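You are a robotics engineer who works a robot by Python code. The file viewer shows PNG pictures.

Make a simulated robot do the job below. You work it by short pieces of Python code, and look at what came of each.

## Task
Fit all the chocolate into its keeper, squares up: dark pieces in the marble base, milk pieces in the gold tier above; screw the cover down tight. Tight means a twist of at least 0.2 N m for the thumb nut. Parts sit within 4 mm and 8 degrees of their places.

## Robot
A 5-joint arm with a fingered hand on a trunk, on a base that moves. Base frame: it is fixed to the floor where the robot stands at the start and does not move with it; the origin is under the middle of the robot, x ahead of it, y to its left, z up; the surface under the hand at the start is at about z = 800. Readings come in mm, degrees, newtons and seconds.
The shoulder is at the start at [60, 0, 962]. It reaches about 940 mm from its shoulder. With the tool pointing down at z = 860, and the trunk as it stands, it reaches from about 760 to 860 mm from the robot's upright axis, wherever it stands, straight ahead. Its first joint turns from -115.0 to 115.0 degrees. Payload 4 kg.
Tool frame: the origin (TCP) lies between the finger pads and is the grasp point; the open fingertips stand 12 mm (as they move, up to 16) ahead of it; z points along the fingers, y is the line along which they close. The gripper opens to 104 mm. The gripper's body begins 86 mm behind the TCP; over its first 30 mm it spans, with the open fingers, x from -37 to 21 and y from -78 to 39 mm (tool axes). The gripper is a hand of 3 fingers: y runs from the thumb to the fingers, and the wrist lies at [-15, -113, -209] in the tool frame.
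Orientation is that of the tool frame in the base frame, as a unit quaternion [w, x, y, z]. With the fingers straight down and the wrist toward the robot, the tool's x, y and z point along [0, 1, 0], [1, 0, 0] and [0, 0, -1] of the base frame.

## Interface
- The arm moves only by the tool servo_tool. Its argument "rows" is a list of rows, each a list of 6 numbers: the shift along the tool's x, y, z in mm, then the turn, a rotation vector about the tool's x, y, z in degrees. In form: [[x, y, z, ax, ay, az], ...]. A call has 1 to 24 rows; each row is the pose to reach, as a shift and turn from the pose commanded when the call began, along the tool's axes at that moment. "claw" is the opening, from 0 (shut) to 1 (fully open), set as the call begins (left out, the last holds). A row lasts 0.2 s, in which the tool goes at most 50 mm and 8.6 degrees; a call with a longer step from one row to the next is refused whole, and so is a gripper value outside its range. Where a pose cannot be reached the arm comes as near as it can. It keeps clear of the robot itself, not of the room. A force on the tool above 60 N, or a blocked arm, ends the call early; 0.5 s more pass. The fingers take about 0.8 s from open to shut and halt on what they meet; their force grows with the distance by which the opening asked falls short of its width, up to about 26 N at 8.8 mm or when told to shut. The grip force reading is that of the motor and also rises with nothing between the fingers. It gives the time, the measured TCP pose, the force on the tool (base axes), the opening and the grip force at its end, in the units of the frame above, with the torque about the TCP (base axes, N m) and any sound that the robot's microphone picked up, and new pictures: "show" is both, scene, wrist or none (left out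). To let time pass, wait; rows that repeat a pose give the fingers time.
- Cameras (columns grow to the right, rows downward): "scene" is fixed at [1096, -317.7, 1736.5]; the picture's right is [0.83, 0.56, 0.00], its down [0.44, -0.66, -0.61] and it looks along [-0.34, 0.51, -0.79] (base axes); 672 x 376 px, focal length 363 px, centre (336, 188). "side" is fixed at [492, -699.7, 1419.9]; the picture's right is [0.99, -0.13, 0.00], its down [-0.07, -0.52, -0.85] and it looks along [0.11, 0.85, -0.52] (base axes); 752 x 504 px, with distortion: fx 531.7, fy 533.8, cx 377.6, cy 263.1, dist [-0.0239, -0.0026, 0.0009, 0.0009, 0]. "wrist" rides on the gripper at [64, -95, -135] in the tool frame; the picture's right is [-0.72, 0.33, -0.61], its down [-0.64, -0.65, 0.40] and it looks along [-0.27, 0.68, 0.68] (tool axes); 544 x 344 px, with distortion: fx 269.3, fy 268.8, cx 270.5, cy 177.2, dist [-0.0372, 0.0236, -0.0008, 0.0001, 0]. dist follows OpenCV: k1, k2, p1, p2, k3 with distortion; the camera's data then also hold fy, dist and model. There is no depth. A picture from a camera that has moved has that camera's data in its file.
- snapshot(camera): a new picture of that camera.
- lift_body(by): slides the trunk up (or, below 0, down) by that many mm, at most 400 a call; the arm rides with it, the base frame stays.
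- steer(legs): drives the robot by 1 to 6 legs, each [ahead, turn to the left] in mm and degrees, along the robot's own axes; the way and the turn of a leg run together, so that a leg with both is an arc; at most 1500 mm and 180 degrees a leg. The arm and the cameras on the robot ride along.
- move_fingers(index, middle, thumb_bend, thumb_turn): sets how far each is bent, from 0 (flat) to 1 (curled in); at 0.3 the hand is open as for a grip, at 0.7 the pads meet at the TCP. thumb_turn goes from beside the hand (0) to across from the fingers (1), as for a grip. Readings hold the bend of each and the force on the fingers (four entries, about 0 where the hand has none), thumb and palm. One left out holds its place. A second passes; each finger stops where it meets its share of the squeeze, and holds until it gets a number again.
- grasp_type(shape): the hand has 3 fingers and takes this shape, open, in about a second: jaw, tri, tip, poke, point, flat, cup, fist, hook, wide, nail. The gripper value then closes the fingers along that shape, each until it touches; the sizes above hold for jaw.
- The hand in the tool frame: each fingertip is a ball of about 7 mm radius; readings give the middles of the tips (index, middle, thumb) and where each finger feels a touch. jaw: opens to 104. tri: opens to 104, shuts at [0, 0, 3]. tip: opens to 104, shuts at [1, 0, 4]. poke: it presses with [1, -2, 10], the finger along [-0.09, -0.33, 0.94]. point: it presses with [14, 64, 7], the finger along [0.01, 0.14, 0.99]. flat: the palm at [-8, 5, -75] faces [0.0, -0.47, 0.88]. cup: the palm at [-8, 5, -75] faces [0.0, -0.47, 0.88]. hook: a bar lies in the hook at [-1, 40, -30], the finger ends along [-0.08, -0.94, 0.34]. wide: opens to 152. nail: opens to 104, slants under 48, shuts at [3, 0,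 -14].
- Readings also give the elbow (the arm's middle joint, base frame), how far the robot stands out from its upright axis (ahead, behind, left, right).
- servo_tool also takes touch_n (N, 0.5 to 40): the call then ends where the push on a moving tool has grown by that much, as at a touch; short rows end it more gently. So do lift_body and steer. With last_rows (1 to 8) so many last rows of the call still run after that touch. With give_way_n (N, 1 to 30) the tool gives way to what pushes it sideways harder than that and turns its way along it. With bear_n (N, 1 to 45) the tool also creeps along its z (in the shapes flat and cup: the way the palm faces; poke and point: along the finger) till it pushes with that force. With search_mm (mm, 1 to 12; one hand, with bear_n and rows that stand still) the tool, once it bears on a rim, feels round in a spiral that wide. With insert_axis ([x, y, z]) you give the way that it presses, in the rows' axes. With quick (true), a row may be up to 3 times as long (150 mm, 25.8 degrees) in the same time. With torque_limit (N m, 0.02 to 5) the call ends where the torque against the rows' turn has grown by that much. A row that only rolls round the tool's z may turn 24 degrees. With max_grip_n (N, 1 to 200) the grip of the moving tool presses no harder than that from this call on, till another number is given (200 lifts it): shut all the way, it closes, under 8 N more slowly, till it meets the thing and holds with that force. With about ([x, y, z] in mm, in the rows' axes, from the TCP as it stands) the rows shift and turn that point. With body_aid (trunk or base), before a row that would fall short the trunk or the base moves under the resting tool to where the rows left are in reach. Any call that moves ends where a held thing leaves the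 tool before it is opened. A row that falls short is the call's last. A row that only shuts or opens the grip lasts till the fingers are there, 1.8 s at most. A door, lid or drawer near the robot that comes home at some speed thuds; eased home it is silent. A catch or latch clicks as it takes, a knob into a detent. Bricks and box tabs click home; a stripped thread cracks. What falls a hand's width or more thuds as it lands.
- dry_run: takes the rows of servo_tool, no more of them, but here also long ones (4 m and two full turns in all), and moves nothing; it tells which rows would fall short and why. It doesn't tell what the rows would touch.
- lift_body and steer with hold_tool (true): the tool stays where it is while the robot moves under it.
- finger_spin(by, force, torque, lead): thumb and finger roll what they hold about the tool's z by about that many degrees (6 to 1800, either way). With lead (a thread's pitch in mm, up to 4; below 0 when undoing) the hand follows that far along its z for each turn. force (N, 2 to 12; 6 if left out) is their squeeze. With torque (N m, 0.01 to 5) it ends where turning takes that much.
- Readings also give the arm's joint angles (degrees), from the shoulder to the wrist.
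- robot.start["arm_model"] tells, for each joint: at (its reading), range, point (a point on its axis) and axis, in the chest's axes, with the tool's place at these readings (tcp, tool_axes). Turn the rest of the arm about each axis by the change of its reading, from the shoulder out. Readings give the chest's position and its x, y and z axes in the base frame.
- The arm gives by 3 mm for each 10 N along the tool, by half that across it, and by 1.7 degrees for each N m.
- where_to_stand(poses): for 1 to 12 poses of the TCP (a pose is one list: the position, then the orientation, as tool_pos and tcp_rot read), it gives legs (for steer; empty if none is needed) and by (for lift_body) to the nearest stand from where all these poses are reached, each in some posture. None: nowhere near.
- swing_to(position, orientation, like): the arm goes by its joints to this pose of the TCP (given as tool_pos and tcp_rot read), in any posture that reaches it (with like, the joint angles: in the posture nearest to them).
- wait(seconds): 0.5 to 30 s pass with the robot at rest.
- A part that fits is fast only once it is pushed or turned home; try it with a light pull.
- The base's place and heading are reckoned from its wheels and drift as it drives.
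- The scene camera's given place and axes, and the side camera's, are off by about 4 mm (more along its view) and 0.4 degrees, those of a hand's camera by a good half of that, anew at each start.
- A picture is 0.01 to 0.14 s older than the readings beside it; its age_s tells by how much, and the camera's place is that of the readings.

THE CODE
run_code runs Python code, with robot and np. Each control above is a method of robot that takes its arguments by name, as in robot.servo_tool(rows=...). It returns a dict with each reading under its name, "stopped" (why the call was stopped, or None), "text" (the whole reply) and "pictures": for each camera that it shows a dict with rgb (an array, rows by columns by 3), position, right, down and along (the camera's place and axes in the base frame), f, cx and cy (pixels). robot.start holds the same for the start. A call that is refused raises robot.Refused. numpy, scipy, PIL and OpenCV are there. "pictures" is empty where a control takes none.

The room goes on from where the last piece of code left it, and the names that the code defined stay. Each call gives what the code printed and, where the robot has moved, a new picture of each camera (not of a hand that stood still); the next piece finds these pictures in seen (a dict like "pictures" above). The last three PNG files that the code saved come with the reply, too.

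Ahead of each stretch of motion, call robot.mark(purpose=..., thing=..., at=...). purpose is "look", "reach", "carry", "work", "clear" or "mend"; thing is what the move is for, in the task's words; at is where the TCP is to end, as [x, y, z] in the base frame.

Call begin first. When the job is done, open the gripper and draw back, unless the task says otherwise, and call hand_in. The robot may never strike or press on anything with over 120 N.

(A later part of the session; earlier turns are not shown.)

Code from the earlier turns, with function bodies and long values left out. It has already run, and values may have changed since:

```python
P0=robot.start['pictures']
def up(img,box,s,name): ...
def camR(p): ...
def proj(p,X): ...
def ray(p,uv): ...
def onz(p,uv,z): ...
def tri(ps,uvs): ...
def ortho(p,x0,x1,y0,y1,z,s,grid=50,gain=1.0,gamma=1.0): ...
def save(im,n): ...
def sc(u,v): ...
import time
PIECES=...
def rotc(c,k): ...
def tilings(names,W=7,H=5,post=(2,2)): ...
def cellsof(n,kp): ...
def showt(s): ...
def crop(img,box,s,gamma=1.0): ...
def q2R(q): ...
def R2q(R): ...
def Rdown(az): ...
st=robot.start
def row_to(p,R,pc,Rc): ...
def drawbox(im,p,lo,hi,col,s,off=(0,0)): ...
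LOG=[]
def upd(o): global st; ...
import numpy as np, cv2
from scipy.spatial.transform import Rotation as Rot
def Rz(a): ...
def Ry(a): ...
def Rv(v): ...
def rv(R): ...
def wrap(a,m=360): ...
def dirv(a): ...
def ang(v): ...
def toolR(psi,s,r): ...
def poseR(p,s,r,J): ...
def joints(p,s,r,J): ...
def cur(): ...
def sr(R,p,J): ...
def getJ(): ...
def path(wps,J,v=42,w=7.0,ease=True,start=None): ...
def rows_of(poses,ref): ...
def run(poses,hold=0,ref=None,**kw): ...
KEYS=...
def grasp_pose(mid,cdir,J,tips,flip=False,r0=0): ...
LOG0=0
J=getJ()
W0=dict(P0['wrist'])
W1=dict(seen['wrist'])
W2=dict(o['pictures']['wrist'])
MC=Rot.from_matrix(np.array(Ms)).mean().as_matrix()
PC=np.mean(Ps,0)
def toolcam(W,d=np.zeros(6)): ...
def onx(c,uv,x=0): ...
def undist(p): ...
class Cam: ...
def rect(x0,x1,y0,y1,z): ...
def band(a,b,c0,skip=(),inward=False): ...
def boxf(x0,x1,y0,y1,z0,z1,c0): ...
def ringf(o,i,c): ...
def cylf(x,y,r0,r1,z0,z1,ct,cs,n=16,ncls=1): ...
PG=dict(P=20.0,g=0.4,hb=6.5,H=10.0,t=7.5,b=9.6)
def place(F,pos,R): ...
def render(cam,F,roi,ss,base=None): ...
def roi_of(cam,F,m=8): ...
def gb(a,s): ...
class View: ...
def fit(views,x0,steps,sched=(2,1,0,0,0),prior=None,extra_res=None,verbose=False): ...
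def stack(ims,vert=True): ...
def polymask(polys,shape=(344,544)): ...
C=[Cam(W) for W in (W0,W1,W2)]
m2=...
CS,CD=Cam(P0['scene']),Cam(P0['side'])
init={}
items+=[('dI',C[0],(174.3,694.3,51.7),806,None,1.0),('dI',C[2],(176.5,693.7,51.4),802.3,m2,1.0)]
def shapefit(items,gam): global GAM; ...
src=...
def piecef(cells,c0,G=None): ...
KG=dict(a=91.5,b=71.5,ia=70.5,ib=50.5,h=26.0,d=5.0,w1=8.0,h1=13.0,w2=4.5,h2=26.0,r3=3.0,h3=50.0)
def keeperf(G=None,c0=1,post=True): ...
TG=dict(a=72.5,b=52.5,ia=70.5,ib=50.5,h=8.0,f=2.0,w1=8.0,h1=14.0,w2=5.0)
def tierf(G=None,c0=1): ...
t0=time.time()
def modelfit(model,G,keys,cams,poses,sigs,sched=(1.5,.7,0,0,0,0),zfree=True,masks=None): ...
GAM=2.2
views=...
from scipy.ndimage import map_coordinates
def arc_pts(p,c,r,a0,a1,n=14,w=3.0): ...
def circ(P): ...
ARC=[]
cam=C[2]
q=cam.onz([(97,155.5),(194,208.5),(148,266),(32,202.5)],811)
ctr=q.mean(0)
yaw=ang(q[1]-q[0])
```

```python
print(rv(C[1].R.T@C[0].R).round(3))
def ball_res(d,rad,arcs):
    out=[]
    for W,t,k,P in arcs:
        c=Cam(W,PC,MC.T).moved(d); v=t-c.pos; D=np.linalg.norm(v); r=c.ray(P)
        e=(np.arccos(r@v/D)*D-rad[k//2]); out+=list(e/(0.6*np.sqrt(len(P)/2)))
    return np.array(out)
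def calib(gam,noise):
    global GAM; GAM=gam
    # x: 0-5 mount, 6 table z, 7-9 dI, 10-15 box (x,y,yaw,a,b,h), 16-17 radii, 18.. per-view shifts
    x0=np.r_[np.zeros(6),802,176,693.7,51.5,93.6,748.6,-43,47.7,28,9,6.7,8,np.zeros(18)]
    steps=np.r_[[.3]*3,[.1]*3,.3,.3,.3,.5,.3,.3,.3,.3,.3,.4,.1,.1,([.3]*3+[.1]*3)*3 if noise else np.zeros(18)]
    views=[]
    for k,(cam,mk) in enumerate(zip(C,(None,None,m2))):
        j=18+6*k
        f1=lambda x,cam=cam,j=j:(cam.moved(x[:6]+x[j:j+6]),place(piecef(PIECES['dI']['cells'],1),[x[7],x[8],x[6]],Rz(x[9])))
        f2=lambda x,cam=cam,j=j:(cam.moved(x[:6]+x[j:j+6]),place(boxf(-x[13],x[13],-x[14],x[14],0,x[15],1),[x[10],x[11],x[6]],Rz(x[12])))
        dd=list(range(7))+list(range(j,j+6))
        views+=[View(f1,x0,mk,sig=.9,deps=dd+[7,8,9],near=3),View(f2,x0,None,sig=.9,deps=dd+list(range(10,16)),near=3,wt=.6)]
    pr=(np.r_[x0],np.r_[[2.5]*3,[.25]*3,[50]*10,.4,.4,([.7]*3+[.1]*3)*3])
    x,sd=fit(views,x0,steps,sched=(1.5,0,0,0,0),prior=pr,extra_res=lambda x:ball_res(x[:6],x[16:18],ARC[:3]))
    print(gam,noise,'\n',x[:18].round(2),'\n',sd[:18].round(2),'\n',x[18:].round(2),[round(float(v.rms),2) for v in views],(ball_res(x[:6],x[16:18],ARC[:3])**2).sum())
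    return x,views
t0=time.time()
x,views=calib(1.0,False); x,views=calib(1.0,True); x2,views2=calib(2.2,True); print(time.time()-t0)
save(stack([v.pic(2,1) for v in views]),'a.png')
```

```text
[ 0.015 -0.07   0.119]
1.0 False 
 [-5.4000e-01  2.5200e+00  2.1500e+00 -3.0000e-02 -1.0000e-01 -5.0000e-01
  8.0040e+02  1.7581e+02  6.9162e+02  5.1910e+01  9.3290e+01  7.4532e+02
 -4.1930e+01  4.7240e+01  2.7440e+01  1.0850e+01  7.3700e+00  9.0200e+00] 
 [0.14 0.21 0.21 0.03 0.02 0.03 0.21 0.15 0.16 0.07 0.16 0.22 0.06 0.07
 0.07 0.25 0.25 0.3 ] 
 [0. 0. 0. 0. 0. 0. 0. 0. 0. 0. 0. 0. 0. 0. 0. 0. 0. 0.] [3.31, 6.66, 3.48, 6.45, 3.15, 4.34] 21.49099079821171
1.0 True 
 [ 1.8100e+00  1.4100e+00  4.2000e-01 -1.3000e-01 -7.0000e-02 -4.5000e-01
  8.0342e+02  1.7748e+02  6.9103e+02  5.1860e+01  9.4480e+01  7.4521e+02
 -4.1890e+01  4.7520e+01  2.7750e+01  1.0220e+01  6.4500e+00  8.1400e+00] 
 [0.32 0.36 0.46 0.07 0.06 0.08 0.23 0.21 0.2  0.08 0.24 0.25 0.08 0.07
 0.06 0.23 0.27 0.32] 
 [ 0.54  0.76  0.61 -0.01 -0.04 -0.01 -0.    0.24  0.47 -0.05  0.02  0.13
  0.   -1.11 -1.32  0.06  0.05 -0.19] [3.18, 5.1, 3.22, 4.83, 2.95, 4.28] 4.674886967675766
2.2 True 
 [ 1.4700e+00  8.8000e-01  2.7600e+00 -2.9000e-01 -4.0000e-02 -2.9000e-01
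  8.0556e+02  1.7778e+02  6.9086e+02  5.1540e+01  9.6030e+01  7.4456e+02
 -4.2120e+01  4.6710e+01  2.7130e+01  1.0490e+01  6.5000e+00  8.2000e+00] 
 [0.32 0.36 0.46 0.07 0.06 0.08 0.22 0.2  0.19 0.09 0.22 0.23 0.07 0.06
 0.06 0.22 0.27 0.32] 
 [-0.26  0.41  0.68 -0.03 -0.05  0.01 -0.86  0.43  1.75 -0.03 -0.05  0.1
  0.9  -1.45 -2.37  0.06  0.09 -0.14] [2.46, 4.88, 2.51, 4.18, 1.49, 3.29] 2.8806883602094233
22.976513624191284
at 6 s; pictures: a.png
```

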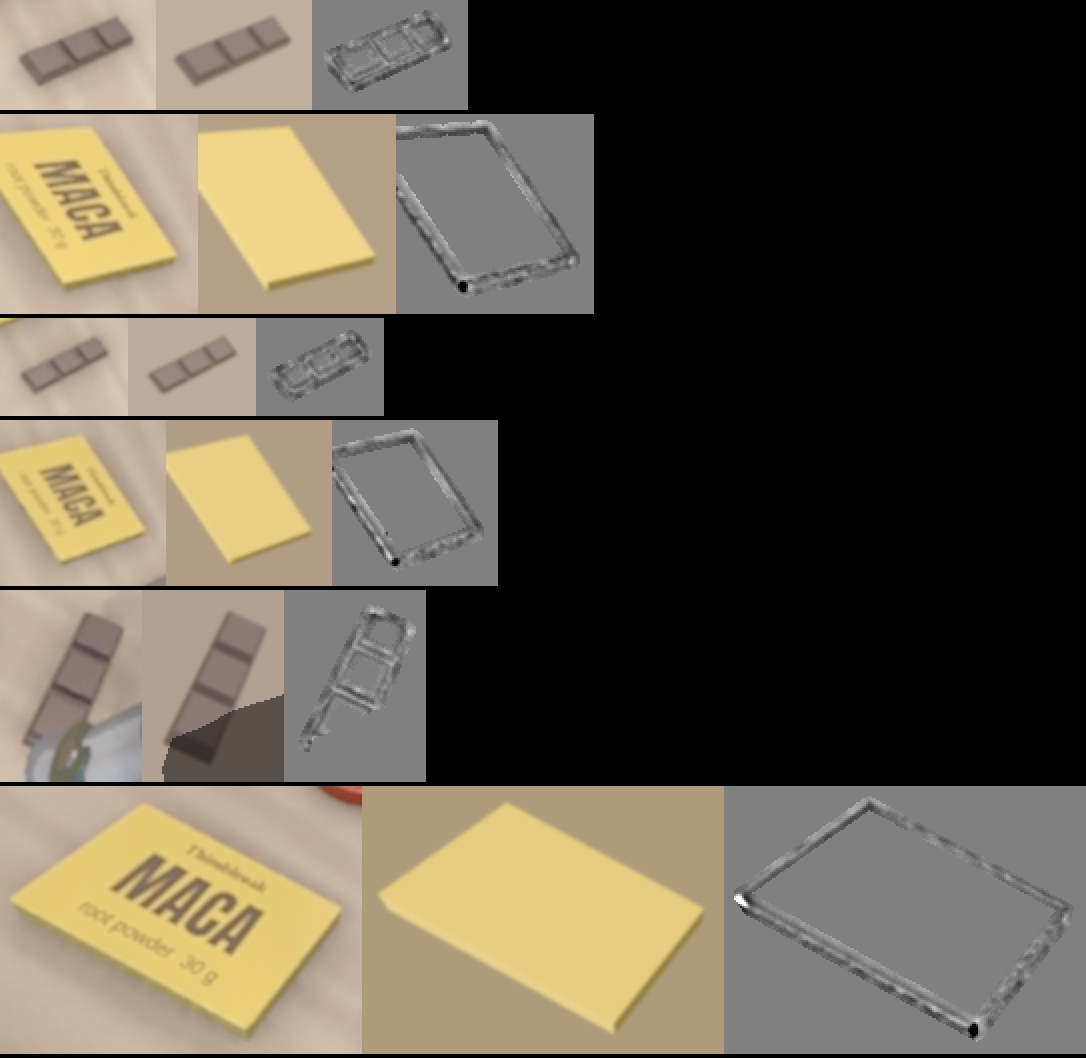

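```python
np.set_printoptions(suppress=True,linewidth=160)
src=r'''
MS=[]   # samples of the given mount
SHOTS=[]
class Est: pass
def readings(o):
    out=[(np.array(o['tool_pos'],float),q2R(o['tcp_rot']))]
    w=o.get('pictures',{}).get('wrist')
    if w is not None:
        Rc=Rot.from_matrix(camR(w).T).as_matrix(); R=Rc@MC.T; out.append((w['position']-out[0][1]@PC*.5-R@PC*.5,R))
        MS.append(np.r_[out[0][1].T@(w['position']-out[0][0]),rv(MC.T@out[0][1].T@Rc)])
    return out
def fuse(o,pred=None,dist=0):
    rs=readings(o); wp=[1/.7**2]*len(rs); wr=[1/.12**2]*len(rs)
    if pred is not None and np.linalg.norm(pred[0]-rs[0][0])<4.5 and np.linalg.norm(rv(pred[1].T@rs[0][1]))<1:
        rs.append(pred); wp.append(1/(Est.vp+min(.1+.004*dist,.8)**2)); wr.append(1/(Est.vr+min(.02+.001*dist,.25)**2))
    Est.p=np.average([r[0] for r in rs],0,wp); Est.R=Rot.from_matrix(np.array([r[1] for r in rs])).mean(wr).as_matrix(); Est.vp=1/sum(wp); Est.vr=1/sum(wr)
def cur(): return Est.p.copy(),Est.R.copy()
def shot(o=None,tag=''):
    if o is None or 'wrist' not in o.get('pictures',{}):
        w=robot.snapshot(camera='wrist')['pictures']['wrist']; o=st
    else: w=o['pictures']['wrist']
    w=dict(w); w['tool']=cur(); w['tips']=np.array(o['fingertips']); w['width']=o['width']; w['tag']=tag; w['stand']=LOG0; SHOTS.append(w); return w
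def wcam(w,tool=None):
    p,R=tool or w['tool']; return Cam(w,p+R@PC,(R@MC).T).moved(DM)
def run(poses,hold=0,ref=None,quiet=False,**kw):
    poses=list(poses)+[poses[-1]]*hold; ref=ref or cur(); p0=ref[0]
    n=int(np.ceil(len(poses)/24)); m=int(np.ceil(len(poses)/n))
    for i in range(n):
        ch=poses[i*m:(i+1)*m]; k=dict(kw)
        if i==n-1: k['show']='wrist'
        o=upd(robot.servo_tool(rows=rows_of(ch,ref),**k)); ref=ch[-1]
        if o['stopped']: print('STOP:',o['stopped']); break
    fuse(o,None if (o['stopped'] or 'bear_n' in kw or 'give_way_n' in kw) else poses[-1],np.linalg.norm(poses[-1][0]-p0))
    rs=readings(o); MS.pop() if len(rs)>1 else None
    if not quiet: print('t=%.1f'%o['time_s'],'at',Est.p.round(1),'rd-cmd',[(r[0]-poses[-1][0]).round(1) for r in rs],rv(Est.R@poses[-1][1].T).round(2),'F',o['force'],'w',o['width'],'grip',o['finger_force'])
    extra=[l for l in o['text'].split('\n') if l.split(':')[0] not in KEYS and not l.startswith('joints allow')]
    if extra: print(extra)
    return o
def line(dp,step,R=None):
    """straight short move that keeps the arm's own orientation"""
    p,R0=cur(); s,r,_,_=sr(R0,p,J); dp=np.asarray(dp,float); n=max(1,int(np.ceil(np.linalg.norm(dp)/step)))
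    return [(p+dp*(i+1)/n,poseR(p+dp*(i+1)/n,s,r,J)[0]) for i in range(n)]
def P3(g): return g[0],poseR(*g,J)[0]
'''
open('kin.py','a').write(src); exec(src)
GAM=1.0; DM=x[:6].copy(); ZT=803.4
fuse(dict(LOG[2],pictures={'wrist':W2})); W2['tool']=cur(); W2['width']=72.4; W2['stand']=0; SHOTS.append(W2)
cam=wcam(W2); fn=lambda x:(cam,place(piecef(PIECES['dI']['cells'],1),x[:3],Rz(x[3])))
x0=[177.4,691,803.4,51.8]; v=View(fn,x0,m2,sig=.9); xi,sd=fit([v],x0,[.3,.3,.5,.5],sched=(1,0,0,0),prior=(x0,[9,9,.5,9])); print(xi,sd,cur()[0])
TIPS=([0.5,43,4.1],[0,-44,3.1])
robot.mark(purpose='reach',thing='dark three-square piece',at=[float(xi[0]),float(xi[1]),815])
g=grasp_pose([xi[0],xi[1],ZT+8+5],xi[3],J,([0.5,43,3.6],[0,-44,3.6]))
o=run(path([g],J,v=20)); Wa=shot(o)
o=run(line([0,0,-9],1.0),touch_n=2.0); Wb=shot(o); print(o['text'])
p,R=cur(); print((p+np.array(o['fingertips'])@R.T).round(1))
save(np.hstack([crop(w['rgb'],(190,140,340,330),5,0.7) for w in (Wa,Wb)]),'a.png')
```

```text
[177.64839691 691.17431116 802.10116845  51.74442068] [0.08950049 0.11095777 0.25963276 0.06911332] [179.88590366 684.6347448  859.32120932]
t=7.0 at [178.6 691.5 819.5] rd-cmd [array([-0.7,  1.6,  0.4]), array([-1.2,  1.7, -0.9])] [ 0.05  0.14 -0.14] F [-0.3, -0.2, 0.4] w 72.4 grip 0.2
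STOP: stopped in row 9: the force on the tool changed by as much as was asked; the commanded pose now lies on the row's line, as far along as the tool got
t=9.7 at [178.2 691.7 811.4] rd-cmd [array([-0.9,  0.6,  0.3]), array([ 0. , -0.3,  1.4])] [ 0.17  0.1  -0.09] F [0.3, -0.1, 1.5] w 73.3 grip 0.1
['touch: [[-5.6, 46.9, 11.4], -, -]', "stopped in row 9: the force on the tool changed by as much as was asked; the commanded pose now lies on the row's line, as far along as the tool got"]
time_s: 9.7
tool_pos: [177.7, 692.1, 810.8]
tcp_rot: [-0.18, 0.326, 0.926, 0.063]
force: [0.3, -0.1, 1.5]
torque: [0.0, -0.04, -0.01]
width: 73.3
finger_force: 0.1
shape: tip
bend: [0.42, 0.93, 0.43, 1.0]
finger forces: [0.9, 0.0, 0.0, 0.0, 0.3, 0.0]
fingertips: [[0.1, 42.9, 4.1], [-8.9, -4.6, -47.2], [0.2, -44.0, 3.1]]
touch: [[-5.6, 46.9, 11.4], -, -]
joint angles: [-77.7, 61.2, 0.0, 81.8, 0.0, -5.1, 33.8]
elbow: [128.0, 309.6, 1260.8]
joints allow a turn about the tool's z of: [0.0, 0.0]
trunk travel left (down, up): [-644.0, 346.0]
robot x, y, heading: [3.3, -0.9, -0.1]
stands out: [286.0, 286.0, 739.0, 326.0]
chest position: [-0.8, 0.9, 1130.3]
chest axes: [[1.0, 0.0, 0.0], [0.0, 1.0, -0.0002], [0.0, 0.0002, 1.0]]
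stopped in row 9: the force on the tool changed by as much as was asked; the commanded pose now lies on the row's line, as far along as the tool got
[[203.8 726.1 807.5]
 [195.6 671.9 851.8]
 [149.6 658.2 808.6]]
at 10 s; pictures: scene, wrist, side, a.png
```

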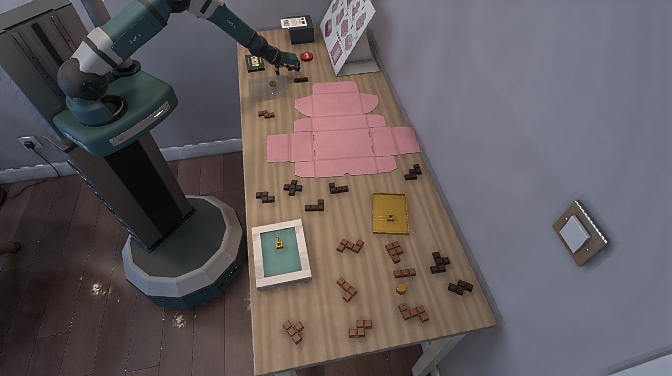

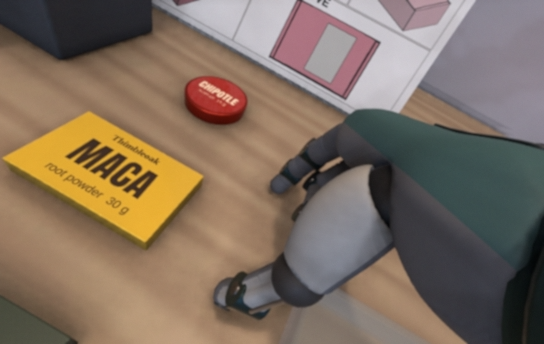

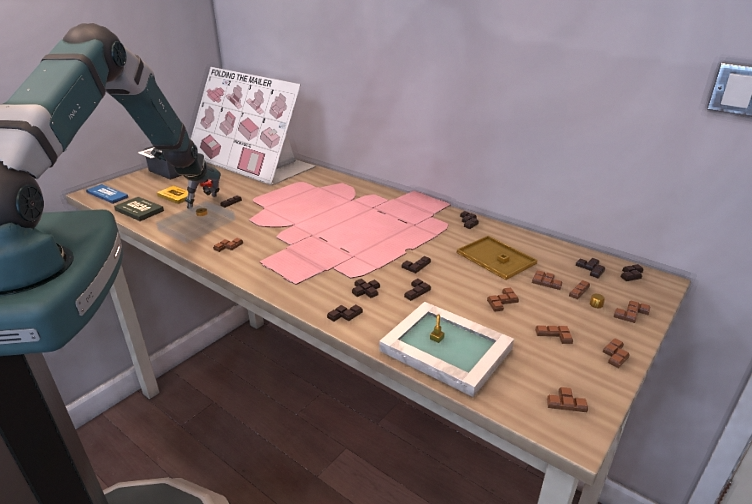

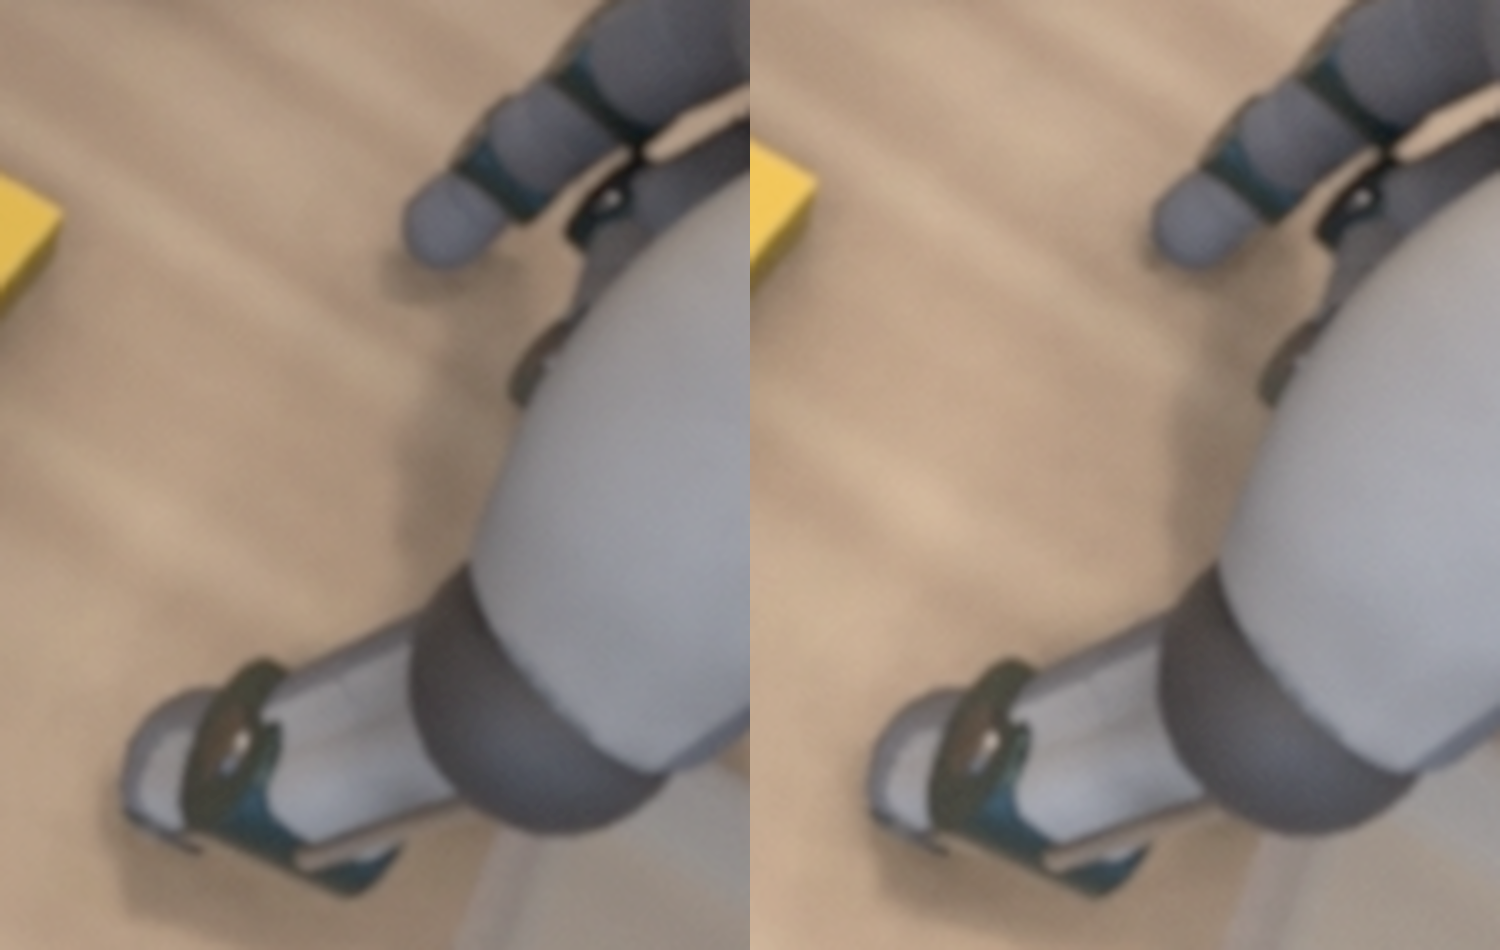

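```python
def diffs(a,b):
    out=[]
    for c in ('scene','side'):
        A=gb(a[c]['rgb'].astype(np.float32),.7);B=gb(b[c]['rgb'].astype(np.float32),.7); B*=np.median(A,(0,1))/np.median(B,(0,1))
        out.append(np.clip(128+2*(B-A),0,255).astype(np.uint8))
    return stack(out,False)
save(diffs(P0,seen),'a.png')
S1={k:dict(v) for k,v in seen.items()}
for cn,px in (('scene',(301,79.5)),('side',(231,201))):
    cam=Cam(S1[cn]); X=onz(S1[cn],px,814)[0]
    fn=lambda x:(cam,place(piecef(PIECES['dI']['cells'],1),[x[0],x[1],806],Rz(x[2])))
    x0=[X[0],X[1],45]; v=View(fn,x0,None,sig=.6,margin=6,near=3,hp=2.5); xx,sd=fit([v],x0,[.5,.5,1],sched=(1.5,.7,0,0,0)); print(cn,xx.round(1),'was',init['dI']['sc' if cn=='scene' else 'sd'].round(1))
save(np.hstack([crop(S1['scene']['rgb'],(240,40,340,130),7,.7),crop(S1['side']['rgb'],(150,150,270,240),7,.7)]),'b.png')
p,R=cur(); print(p+R@[-5.6,46.9,11.4], np.array(MS))
```

```text
scene [257.7 664.1  44.3] was [179.7 678.7  51.2]
side [259.5 669.1  45.7] was [181.6 684.3  51.2]
[208.26025595 727.6365301  798.60325324] [[  65.3029794   -96.60975326 -133.80589097    0.04561627    0.01976279    0.12562295]
 [  65.98345286  -96.36831319 -133.76936182    0.16182224   -0.16851177    0.03858315]
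 [  65.60704025  -95.85880528 -136.71494329   -0.11144206   -0.07841167    0.02203034]]
at 10 s; pictures: a.png, b.png
```

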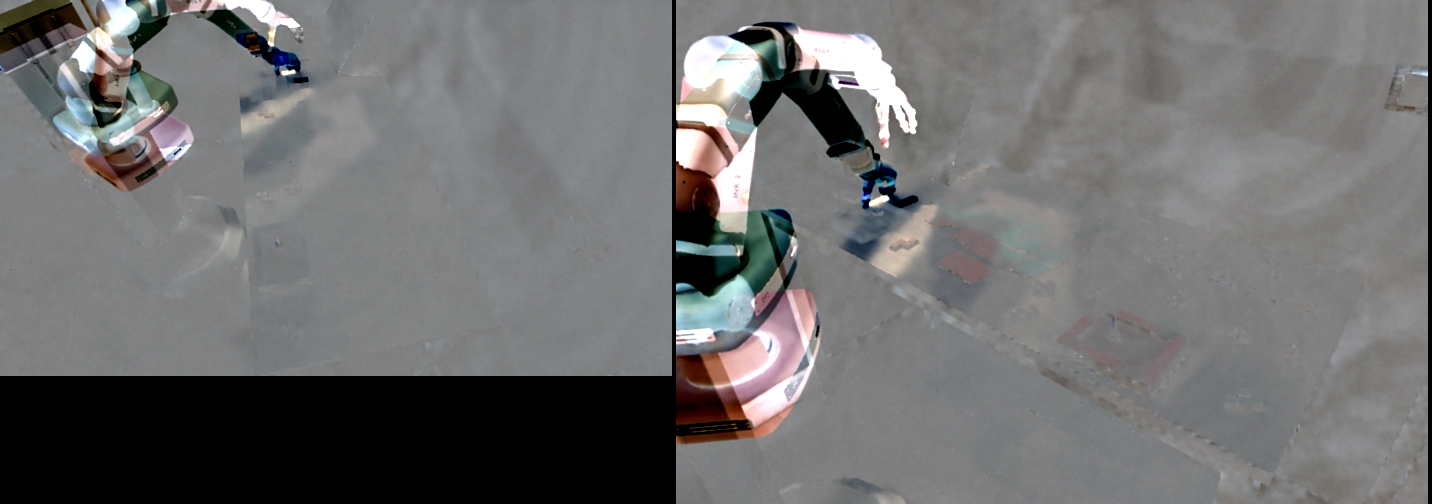

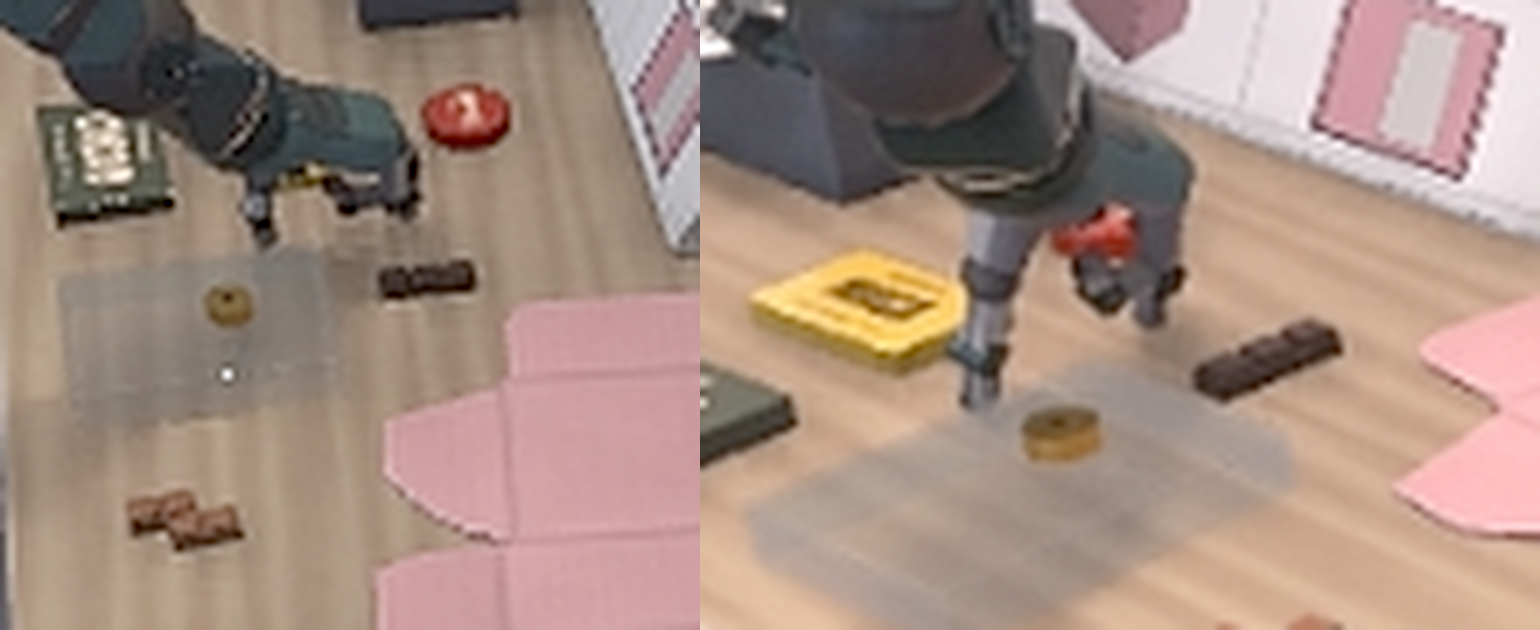

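```python
for W,l in ((W0,robot.start),(W1,LOG[1])):
    fuse(dict(l,pictures={'wrist':W})); W['tool']=cur(); W['tips']=np.array(l['fingertips'])
Est.p,Est.R=Wb['tool'][0].copy(),Wb['tool'][1].copy(); Est.vp=.25; Est.vr=.007
print(np.mean(MS,0).round(2))
ARC=ARC[:3]
for W in (Wa,):
    ARC.append((W,W['tips'][0],0,arc_pts(W,(279,184.4),8.7,45,225))); ARC.append((W,W['tips'][2],2,arc_pts(W,(229,294),15.5,165,265)))
def calib2(gam):
    global GAM; GAM=gam
    Ws=[W0,W1,W2,Wa,Wb]; n=len(Ws)
    x0=np.r_[DM,801,177.4,691.5,51.8,94.5,745.2,-41.9,47.5,27.7,10.2,6.5,8.1,np.zeros(6*n)]
    steps=np.r_[[.3]*3,[.1]*3,.3,.3,.3,.5,.3,.3,.3,.3,.3,.4,.1,.1,([.3]*3+[.1]*3)*n]
    tl=lambda k,x:(Ws[k]['tool'][0]+x[18+6*k:21+6*k],Rv(x[21+6*k:24+6*k])@Ws[k]['tool'][1])
    def cm(k,x):
        p,R=tl(k,x); return Cam(Ws[k],p+R@PC,(R@MC).T).moved(x[:6])
    views=[]
    for k in range(n):
        dd=list(range(7))+list(range(18+6*k,24+6*k))
        f1=lambda x,k=k:(cm(k,x),place(piecef(PIECES['dI']['cells'],1),[x[7],x[8],x[6]],Rz(x[9])))
        f2=lambda x,k=k:(cm(k,x),place(boxf(-x[13],x[13],-x[14],x[14],0,x[15],1),[x[10],x[11],x[6]],Rz(x[12])))
        if k<3: views.append(View(f1,x0,m2 if k==2 else None,sig=.9,deps=dd+[7,8,9],near=3,wt=.7))
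        views.append(View(f2,x0,None,sig=.9,deps=dd+list(range(10,16)),near=3,wt=.4,ss=3))
    def ex(x):
        p,R=tl(4,x); return np.r_[ball_res(x[:6],x[16:18],ARC),((p+R@[-5.6,46.9,11.4])[2]+.2-x[6])/.5]
    pr=(np.r_[np.zeros(6),x0[6:]],np.r_[[2.5]*3,[.25]*3,[50]*10,.4,.4,([.5]*3+[.09]*3)*n])
    x,sd=fit(views,x0,steps,sched=(1.5,0,0,0,0),prior=pr,extra_res=ex)
    print(gam,'\n',x[:18].round(2),'\n',sd[:18].round(2),'\n',x[18:].reshape(-1,6).round(2),[round(float(v.rms),2) for v in views],(ex(x)[:-1]**2).sum(),ex(x)[-1])
    return x,views
xc,views=calib2(1.0)
# cover outline
im=ortho(W0,40,320,420,720,832,3,50); save(stack([im,ortho(S1['scene'],40,320,420,720,838,3,50,gamma=.8)],False),'a.png')
```

```text
[  66.14  -96.03 -135.14    0.01   -0.05    0.01]
1.0 
 [  1.78   1.75   4.43  -0.09  -0.12  -0.29 799.07 178.73 694.29  51.79  95.3  749.47 -41.97  48.12  27.96   9.14   6.54   8.06] 
 [0.2  0.22 0.24 0.05 0.04 0.06 0.31 0.3  0.3  0.1  0.3  0.33 0.08 0.08 0.06 0.19 0.22 0.26] 
 [[ 0.37 -0.17 -0.44 -0.03 -0.07 -0.  ]
 [ 0.37  0.21  0.03  0.01  0.05 -0.07]
 [-0.29  0.93  0.02 -0.02  0.    0.1 ]
 [-0.54 -0.44  0.01  0.01  0.03 -0.01]
 [ 0.08 -0.53  0.38  0.02 -0.07  0.05]] [3.16, 5.65, 3.21, 5.11, 2.95, 4.46, 4.02, 4.64] 2.8285806858394436 0.31514711994259414
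at 10 s; pictures: a.png
```

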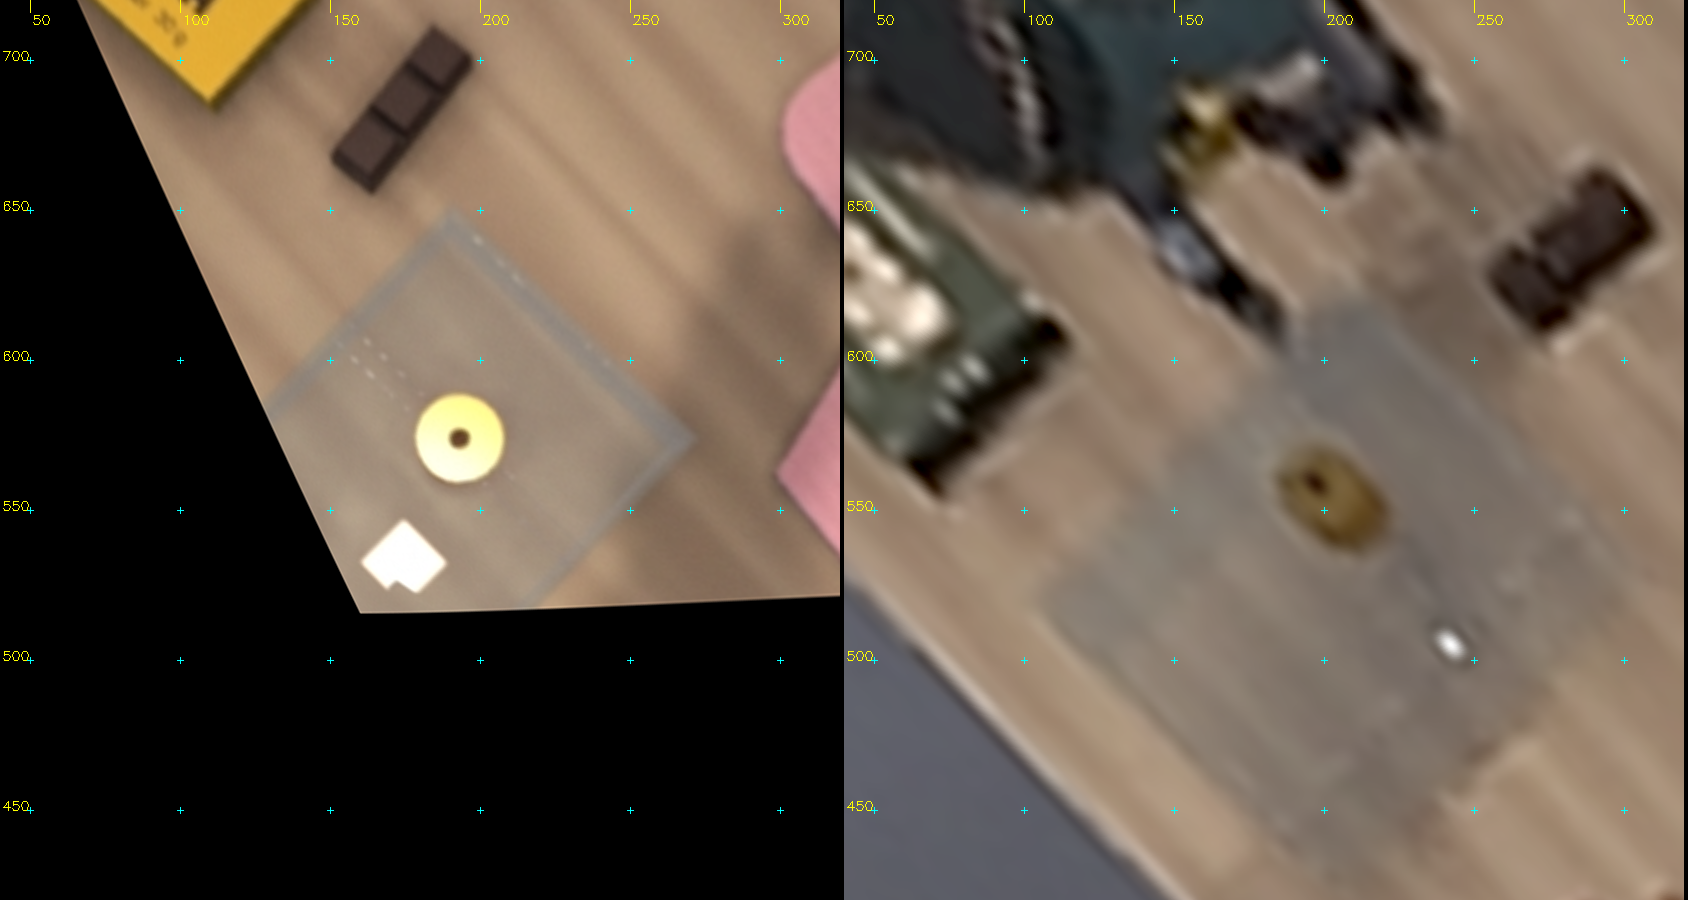

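```python
GAM=1.0; DM=xc[:6].copy(); ZT=799.5
J=getJ()
robot.mark(purpose='mend',thing='dark three-square piece',at=[257,679,812])
p,R=cur(); s,r,_,_=sr(R,p,J)
g=grasp_pose([256.7,679.3,ZT+9+42],45.5,J,([0.5,43,4.0],[0,-44,3.4])); print(g)
o=run(path([(p+[0,0,50],s,r),(g[0]+[0,0,8],g[1],g[2]),g],J,v=30),claw=0.68); w=shot(o)
src=r'''
def handmask(w,grow=0):
    """True where the hand does not hide the room (undistorted picture)"""
    c=Cam(w,PC,MC.T).moved(DM); ti,tm,tt=w['tips']; m=np.ones((344,544),np.uint8)
    k=(tt[1]+60)/16.
    ring=np.array([0,np.interp(tt[1],[-60,-44,-25,-8],[-51,-47,-36,-24]),np.interp(tt[1],[-60,-44,-25,-8],[-13,-13,-13,-13])])
    kn=np.array([0,np.interp(tt[1],[-60,-44,-25,-8],[-38,-43,-41,-36]),np.interp(tt[1],[-60,-44,-25,-8],[-43,-47,-47,-46])])
    ir=ti+np.array([0,np.interp(ti[1],[7,43,58],[8,7,4]),-14]); ik=np.array([2,np.interp(ti[1],[7,43,58],[36,60,63]),-24])
    def cap(a,ra,b,rb):
        pts=[]
        for X,r in ((a,ra),(b,rb)):
            d=X-c.pos; d=d/np.linalg.norm(d); e1=np.cross(d,[0,0,1]); e1/=np.linalg.norm(e1); e2=np.cross(d,e1); t=np.linspace(0,2*np.pi,24)
            pts.append(c.uv(X+(r+grow)*(np.outer(np.cos(t),e1)+np.outer(np.sin(t),e2))))
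        cv2.fillConvexPoly(m,cv2.convexHull(np.round(np.vstack(pts)).astype(np.int32)),0)
    cap(tt,9.3,ring,10); cap(ring+[7,0,0],8.5,ring+[-7,0,0],9); cap(ring,10.5,kn,12); cap(kn,13.5,np.array([0,-25.,-70]),21); cap(ti,7.8,ir,9.5); cap(ir,10,ik,12.5); cap(ik,13,np.array([4,50,-60.]),18)
    cv2.fillPoly(m,[np.array([(288,222),(300,180),(338,122),(352,105),(400,105),(544,135),(544,344),(445,344),(390,250),(340,260)],np.int32)],0)
    return m>0
def fitpiece(w,n,x0,zsd=.5,sched=(2,1,0,0,0),others=None):
    cam=wcam(w); fn=lambda x:(cam,place(piecef(PIECES[n]['cells'],1),x[:3],Rz(x[3])))
    v=View(fn,x0,handmask(w),sig=.9,margin=14); x,sd=fit([v],x0,[.3,.3,.4,.5],sched=sched,prior=(x0,[30,30,zsd,30]))
    v=View(fn,x,handmask(w),sig=.9); x,sd=fit([v],x,[.3,.3,.4,.5],sched=(0,0),prior=(x0,[30,30,zsd,30]))
    print(n,'fit',x.round(2),'sd',sd.round(2),'rms %.1f'%v.rms); return x,v
def maskpic(w,box=(150,100,400,344),z=3):
    im=np.clip(undist(w),0,255).astype(np.uint8).copy(); m=handmask(w).astype(np.uint8); im=crop(im,box,z,.7)
    mm=cv2.resize(m[box[1]:box[3],box[0]:box[2]],None,fx=z,fy=z,interpolation=0); im[cv2.morphologyEx(mm,cv2.MORPH_GRADIENT,np.ones((2,2)))>0]=(255,255,0); return im
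'''
open('vis.py','a').write(src); exec(src)
xi,v=fitpiece(w,'dI',[256.7,679.3,ZT,45.5]); save(stack([maskpic(w),v.pic(4)]),'a.png'); print(o['fingertips'])
```

```text
(array([258.17633812, 678.51240547, 853.84703161]), np.float64(137.66098173756748), np.float64(33.324691135788214))
t=11.2 at [258.4 678.7 854.6] rd-cmd [array([0.6, 0.5, 1.1]), array([0.2, 0.1, 1.2])] [-0.09 -0.18  0.31] F [0.0, -0.7, 0.4] w 69.9 grip 0.1
dI fit [257.51 679.69 798.77  43.94] sd [0.11 0.1  0.27 0.07] rms 2.8
[[0.2, 42.8, 3.6], [-8.9, -4.6, -47.2], [0.5, -42.6, 3.2]]
at 11 s; pictures: scene, wrist, side, a.png
```

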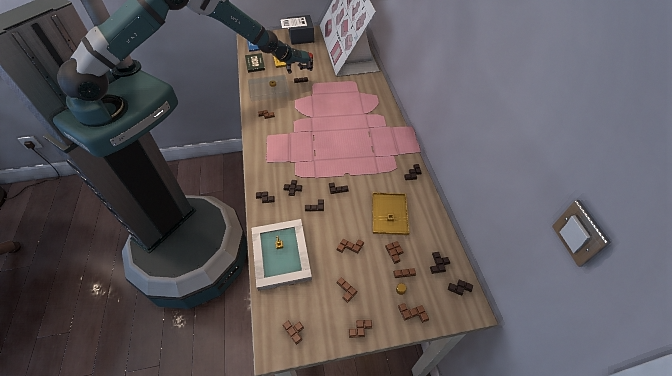

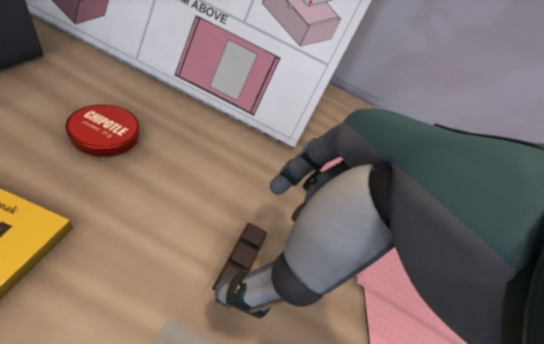

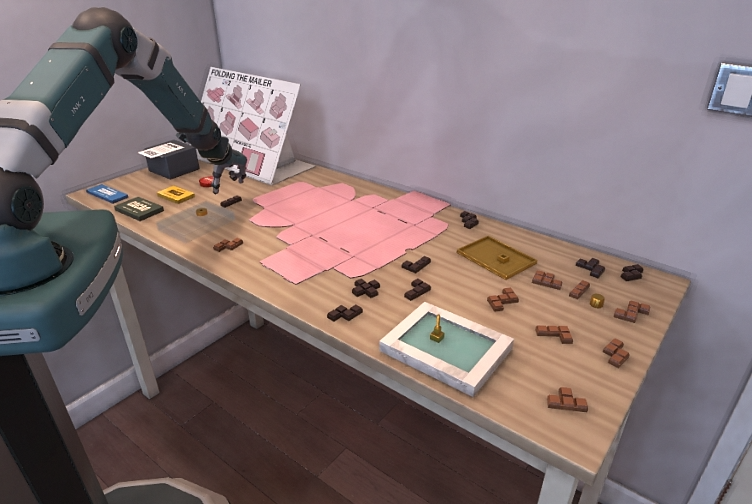

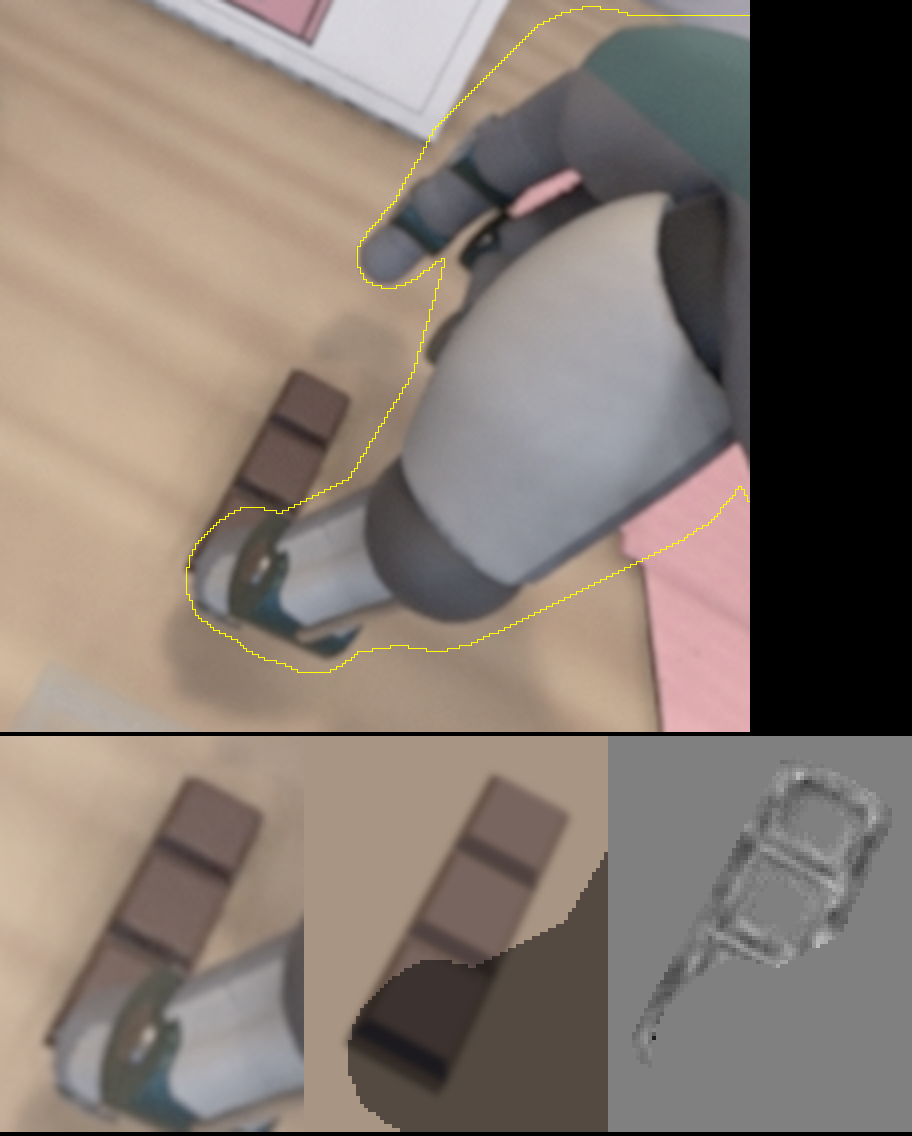

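```python
robot.mark(purpose='reach',thing='dark three-square piece',at=[float(xi[0]),float(xi[1]),812])
g=grasp_pose([xi[0],xi[1],xi[2]+10.2],xi[3],J,([0.3,42.5,3.9],[0.3,-42.5,3.4]))
o=run(path([g],J,v=18)); wa=shot(o,'around dI')
xa,va=fitpiece(wa,'dI',xi,sched=(1,0,0))
if np.linalg.norm(xa[:2]-xi[:2])<2.5 and va.rms<5:
    o=run([cur()],claw=0.0,max_grip_n=6); wb=shot(o,'grip dI'); print(o['text'])
    xb,vb=fitpiece(wb,'dI',xa,sched=(1,0,0))
    robot.mark(purpose='carry',thing='dark three-square piece',at=[693,-44,828])
    p,R=cur(); s,r,_,_=sr(R,p,J)
    o=run(path([(p+[0,0,110],s,r)],J,v=30)); wc=shot(o,'lift dI'); print(o['fingertips'],o['finger forces'])
    save(stack([maskpic(x_,(190,140,340,330),4) for x_ in (wa,wb,wc)],False),'a.png')
```

```text
t=12.6 at [258.9 678.3 812.3] rd-cmd [array([ 0.3, -0.6,  0.2]), array([0.5, 0.1, 0.2])] [-0.01 -0.12  0.15] F [0.4, 0.6, 0.5] w 69.9 grip 0.0
['touch: [-, -, [-5.4, -46.7, 11.3]]']
dI fit [257.02 679.94 798.54  44.11] sd [0.07 0.07 0.16 0.05] rms 2.6
t=14.1 at [259.  678.2 812.4] rd-cmd [array([ 0.3, -0.9,  0.2]), array([ 0.5, -0. ,  0.2])] [-0.01 -0.04  0.04] F [0.0, -0.1, 1.1] w 53.4 grip 6.2
['mean force: [0.09, -0.32, 0.63]', 'touch: [[0.0, 28.4, 5.1], -, [-0.8, -31.0, 5.3]]']
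time_s: 14.1
tool_pos: [259.2, 677.4, 812.5]
tcp_rot: [-0.18, 0.382, 0.903, 0.08]
force: [0.0, -0.1, 1.1]
mean force: [0.09, -0.32, 0.63]
torque: [0.01, -0.02, -0.01]
width: 53.4
finger_force: 6.2
shape: tip
bend: [0.49, 0.96, 0.5, 1.0]
finger forces: [5.4, 0.1, 0.0, 0.0, 5.5, 0.0]
fingertips: [[0.9, 33.6, 3.8], [-9.3, -3.7, -52.1], [1.1, -36.4, 2.8]]
touch: [[0.0, 28.4, 5.1], -, [-0.8, -31.0, 5.3]]
joint angles: [-71.0, 61.7, 0.0, 81.1, 0.0, -5.7, 34.5]
elbow: [162.1, 300.2, 1257.6]
joints allow a turn about the tool's z of: [0.0, 0.0]
trunk travel left (down, up): [-644.0, 346.0]
robot x, y, heading: [3.3, -0.9, -0.1]
stands out: [326.0, 286.0, 716.0, 326.0]
chest position: [-0.8, 1.0, 1130.3]
chest axes: [[1.0, 0.0, 0.0], [0.0, 1.0, -0.0002], [0.0, 0.0002, 1.0]]
dI fit [256.85 680.16 798.97  44.23] sd [0.09 0.09 0.18 0.05] rms 2.4
t=15.7 at [259.4 678.8 922.4] rd-cmd [array([ 0.4,  1. , -0.5]), array([1. , 0.9, 0.5])] [ 0.07 -0.03  0.03] F [-0.7, 0.2, 0.1] w 53.9 grip 6.1
['touch: [[0.0, 28.0, 5.1], -, [-0.3, -30.8, 5.4]]']
[[0.9, 33.6, 3.8], [-8.6, -1.5, -59.2], [0.1, -36.1, 3.0]] [4.7, 0.1, 0.1, 0.0, 4.6, 0.0]
at 16 s; pictures: scene, wrist, side, a.png
```

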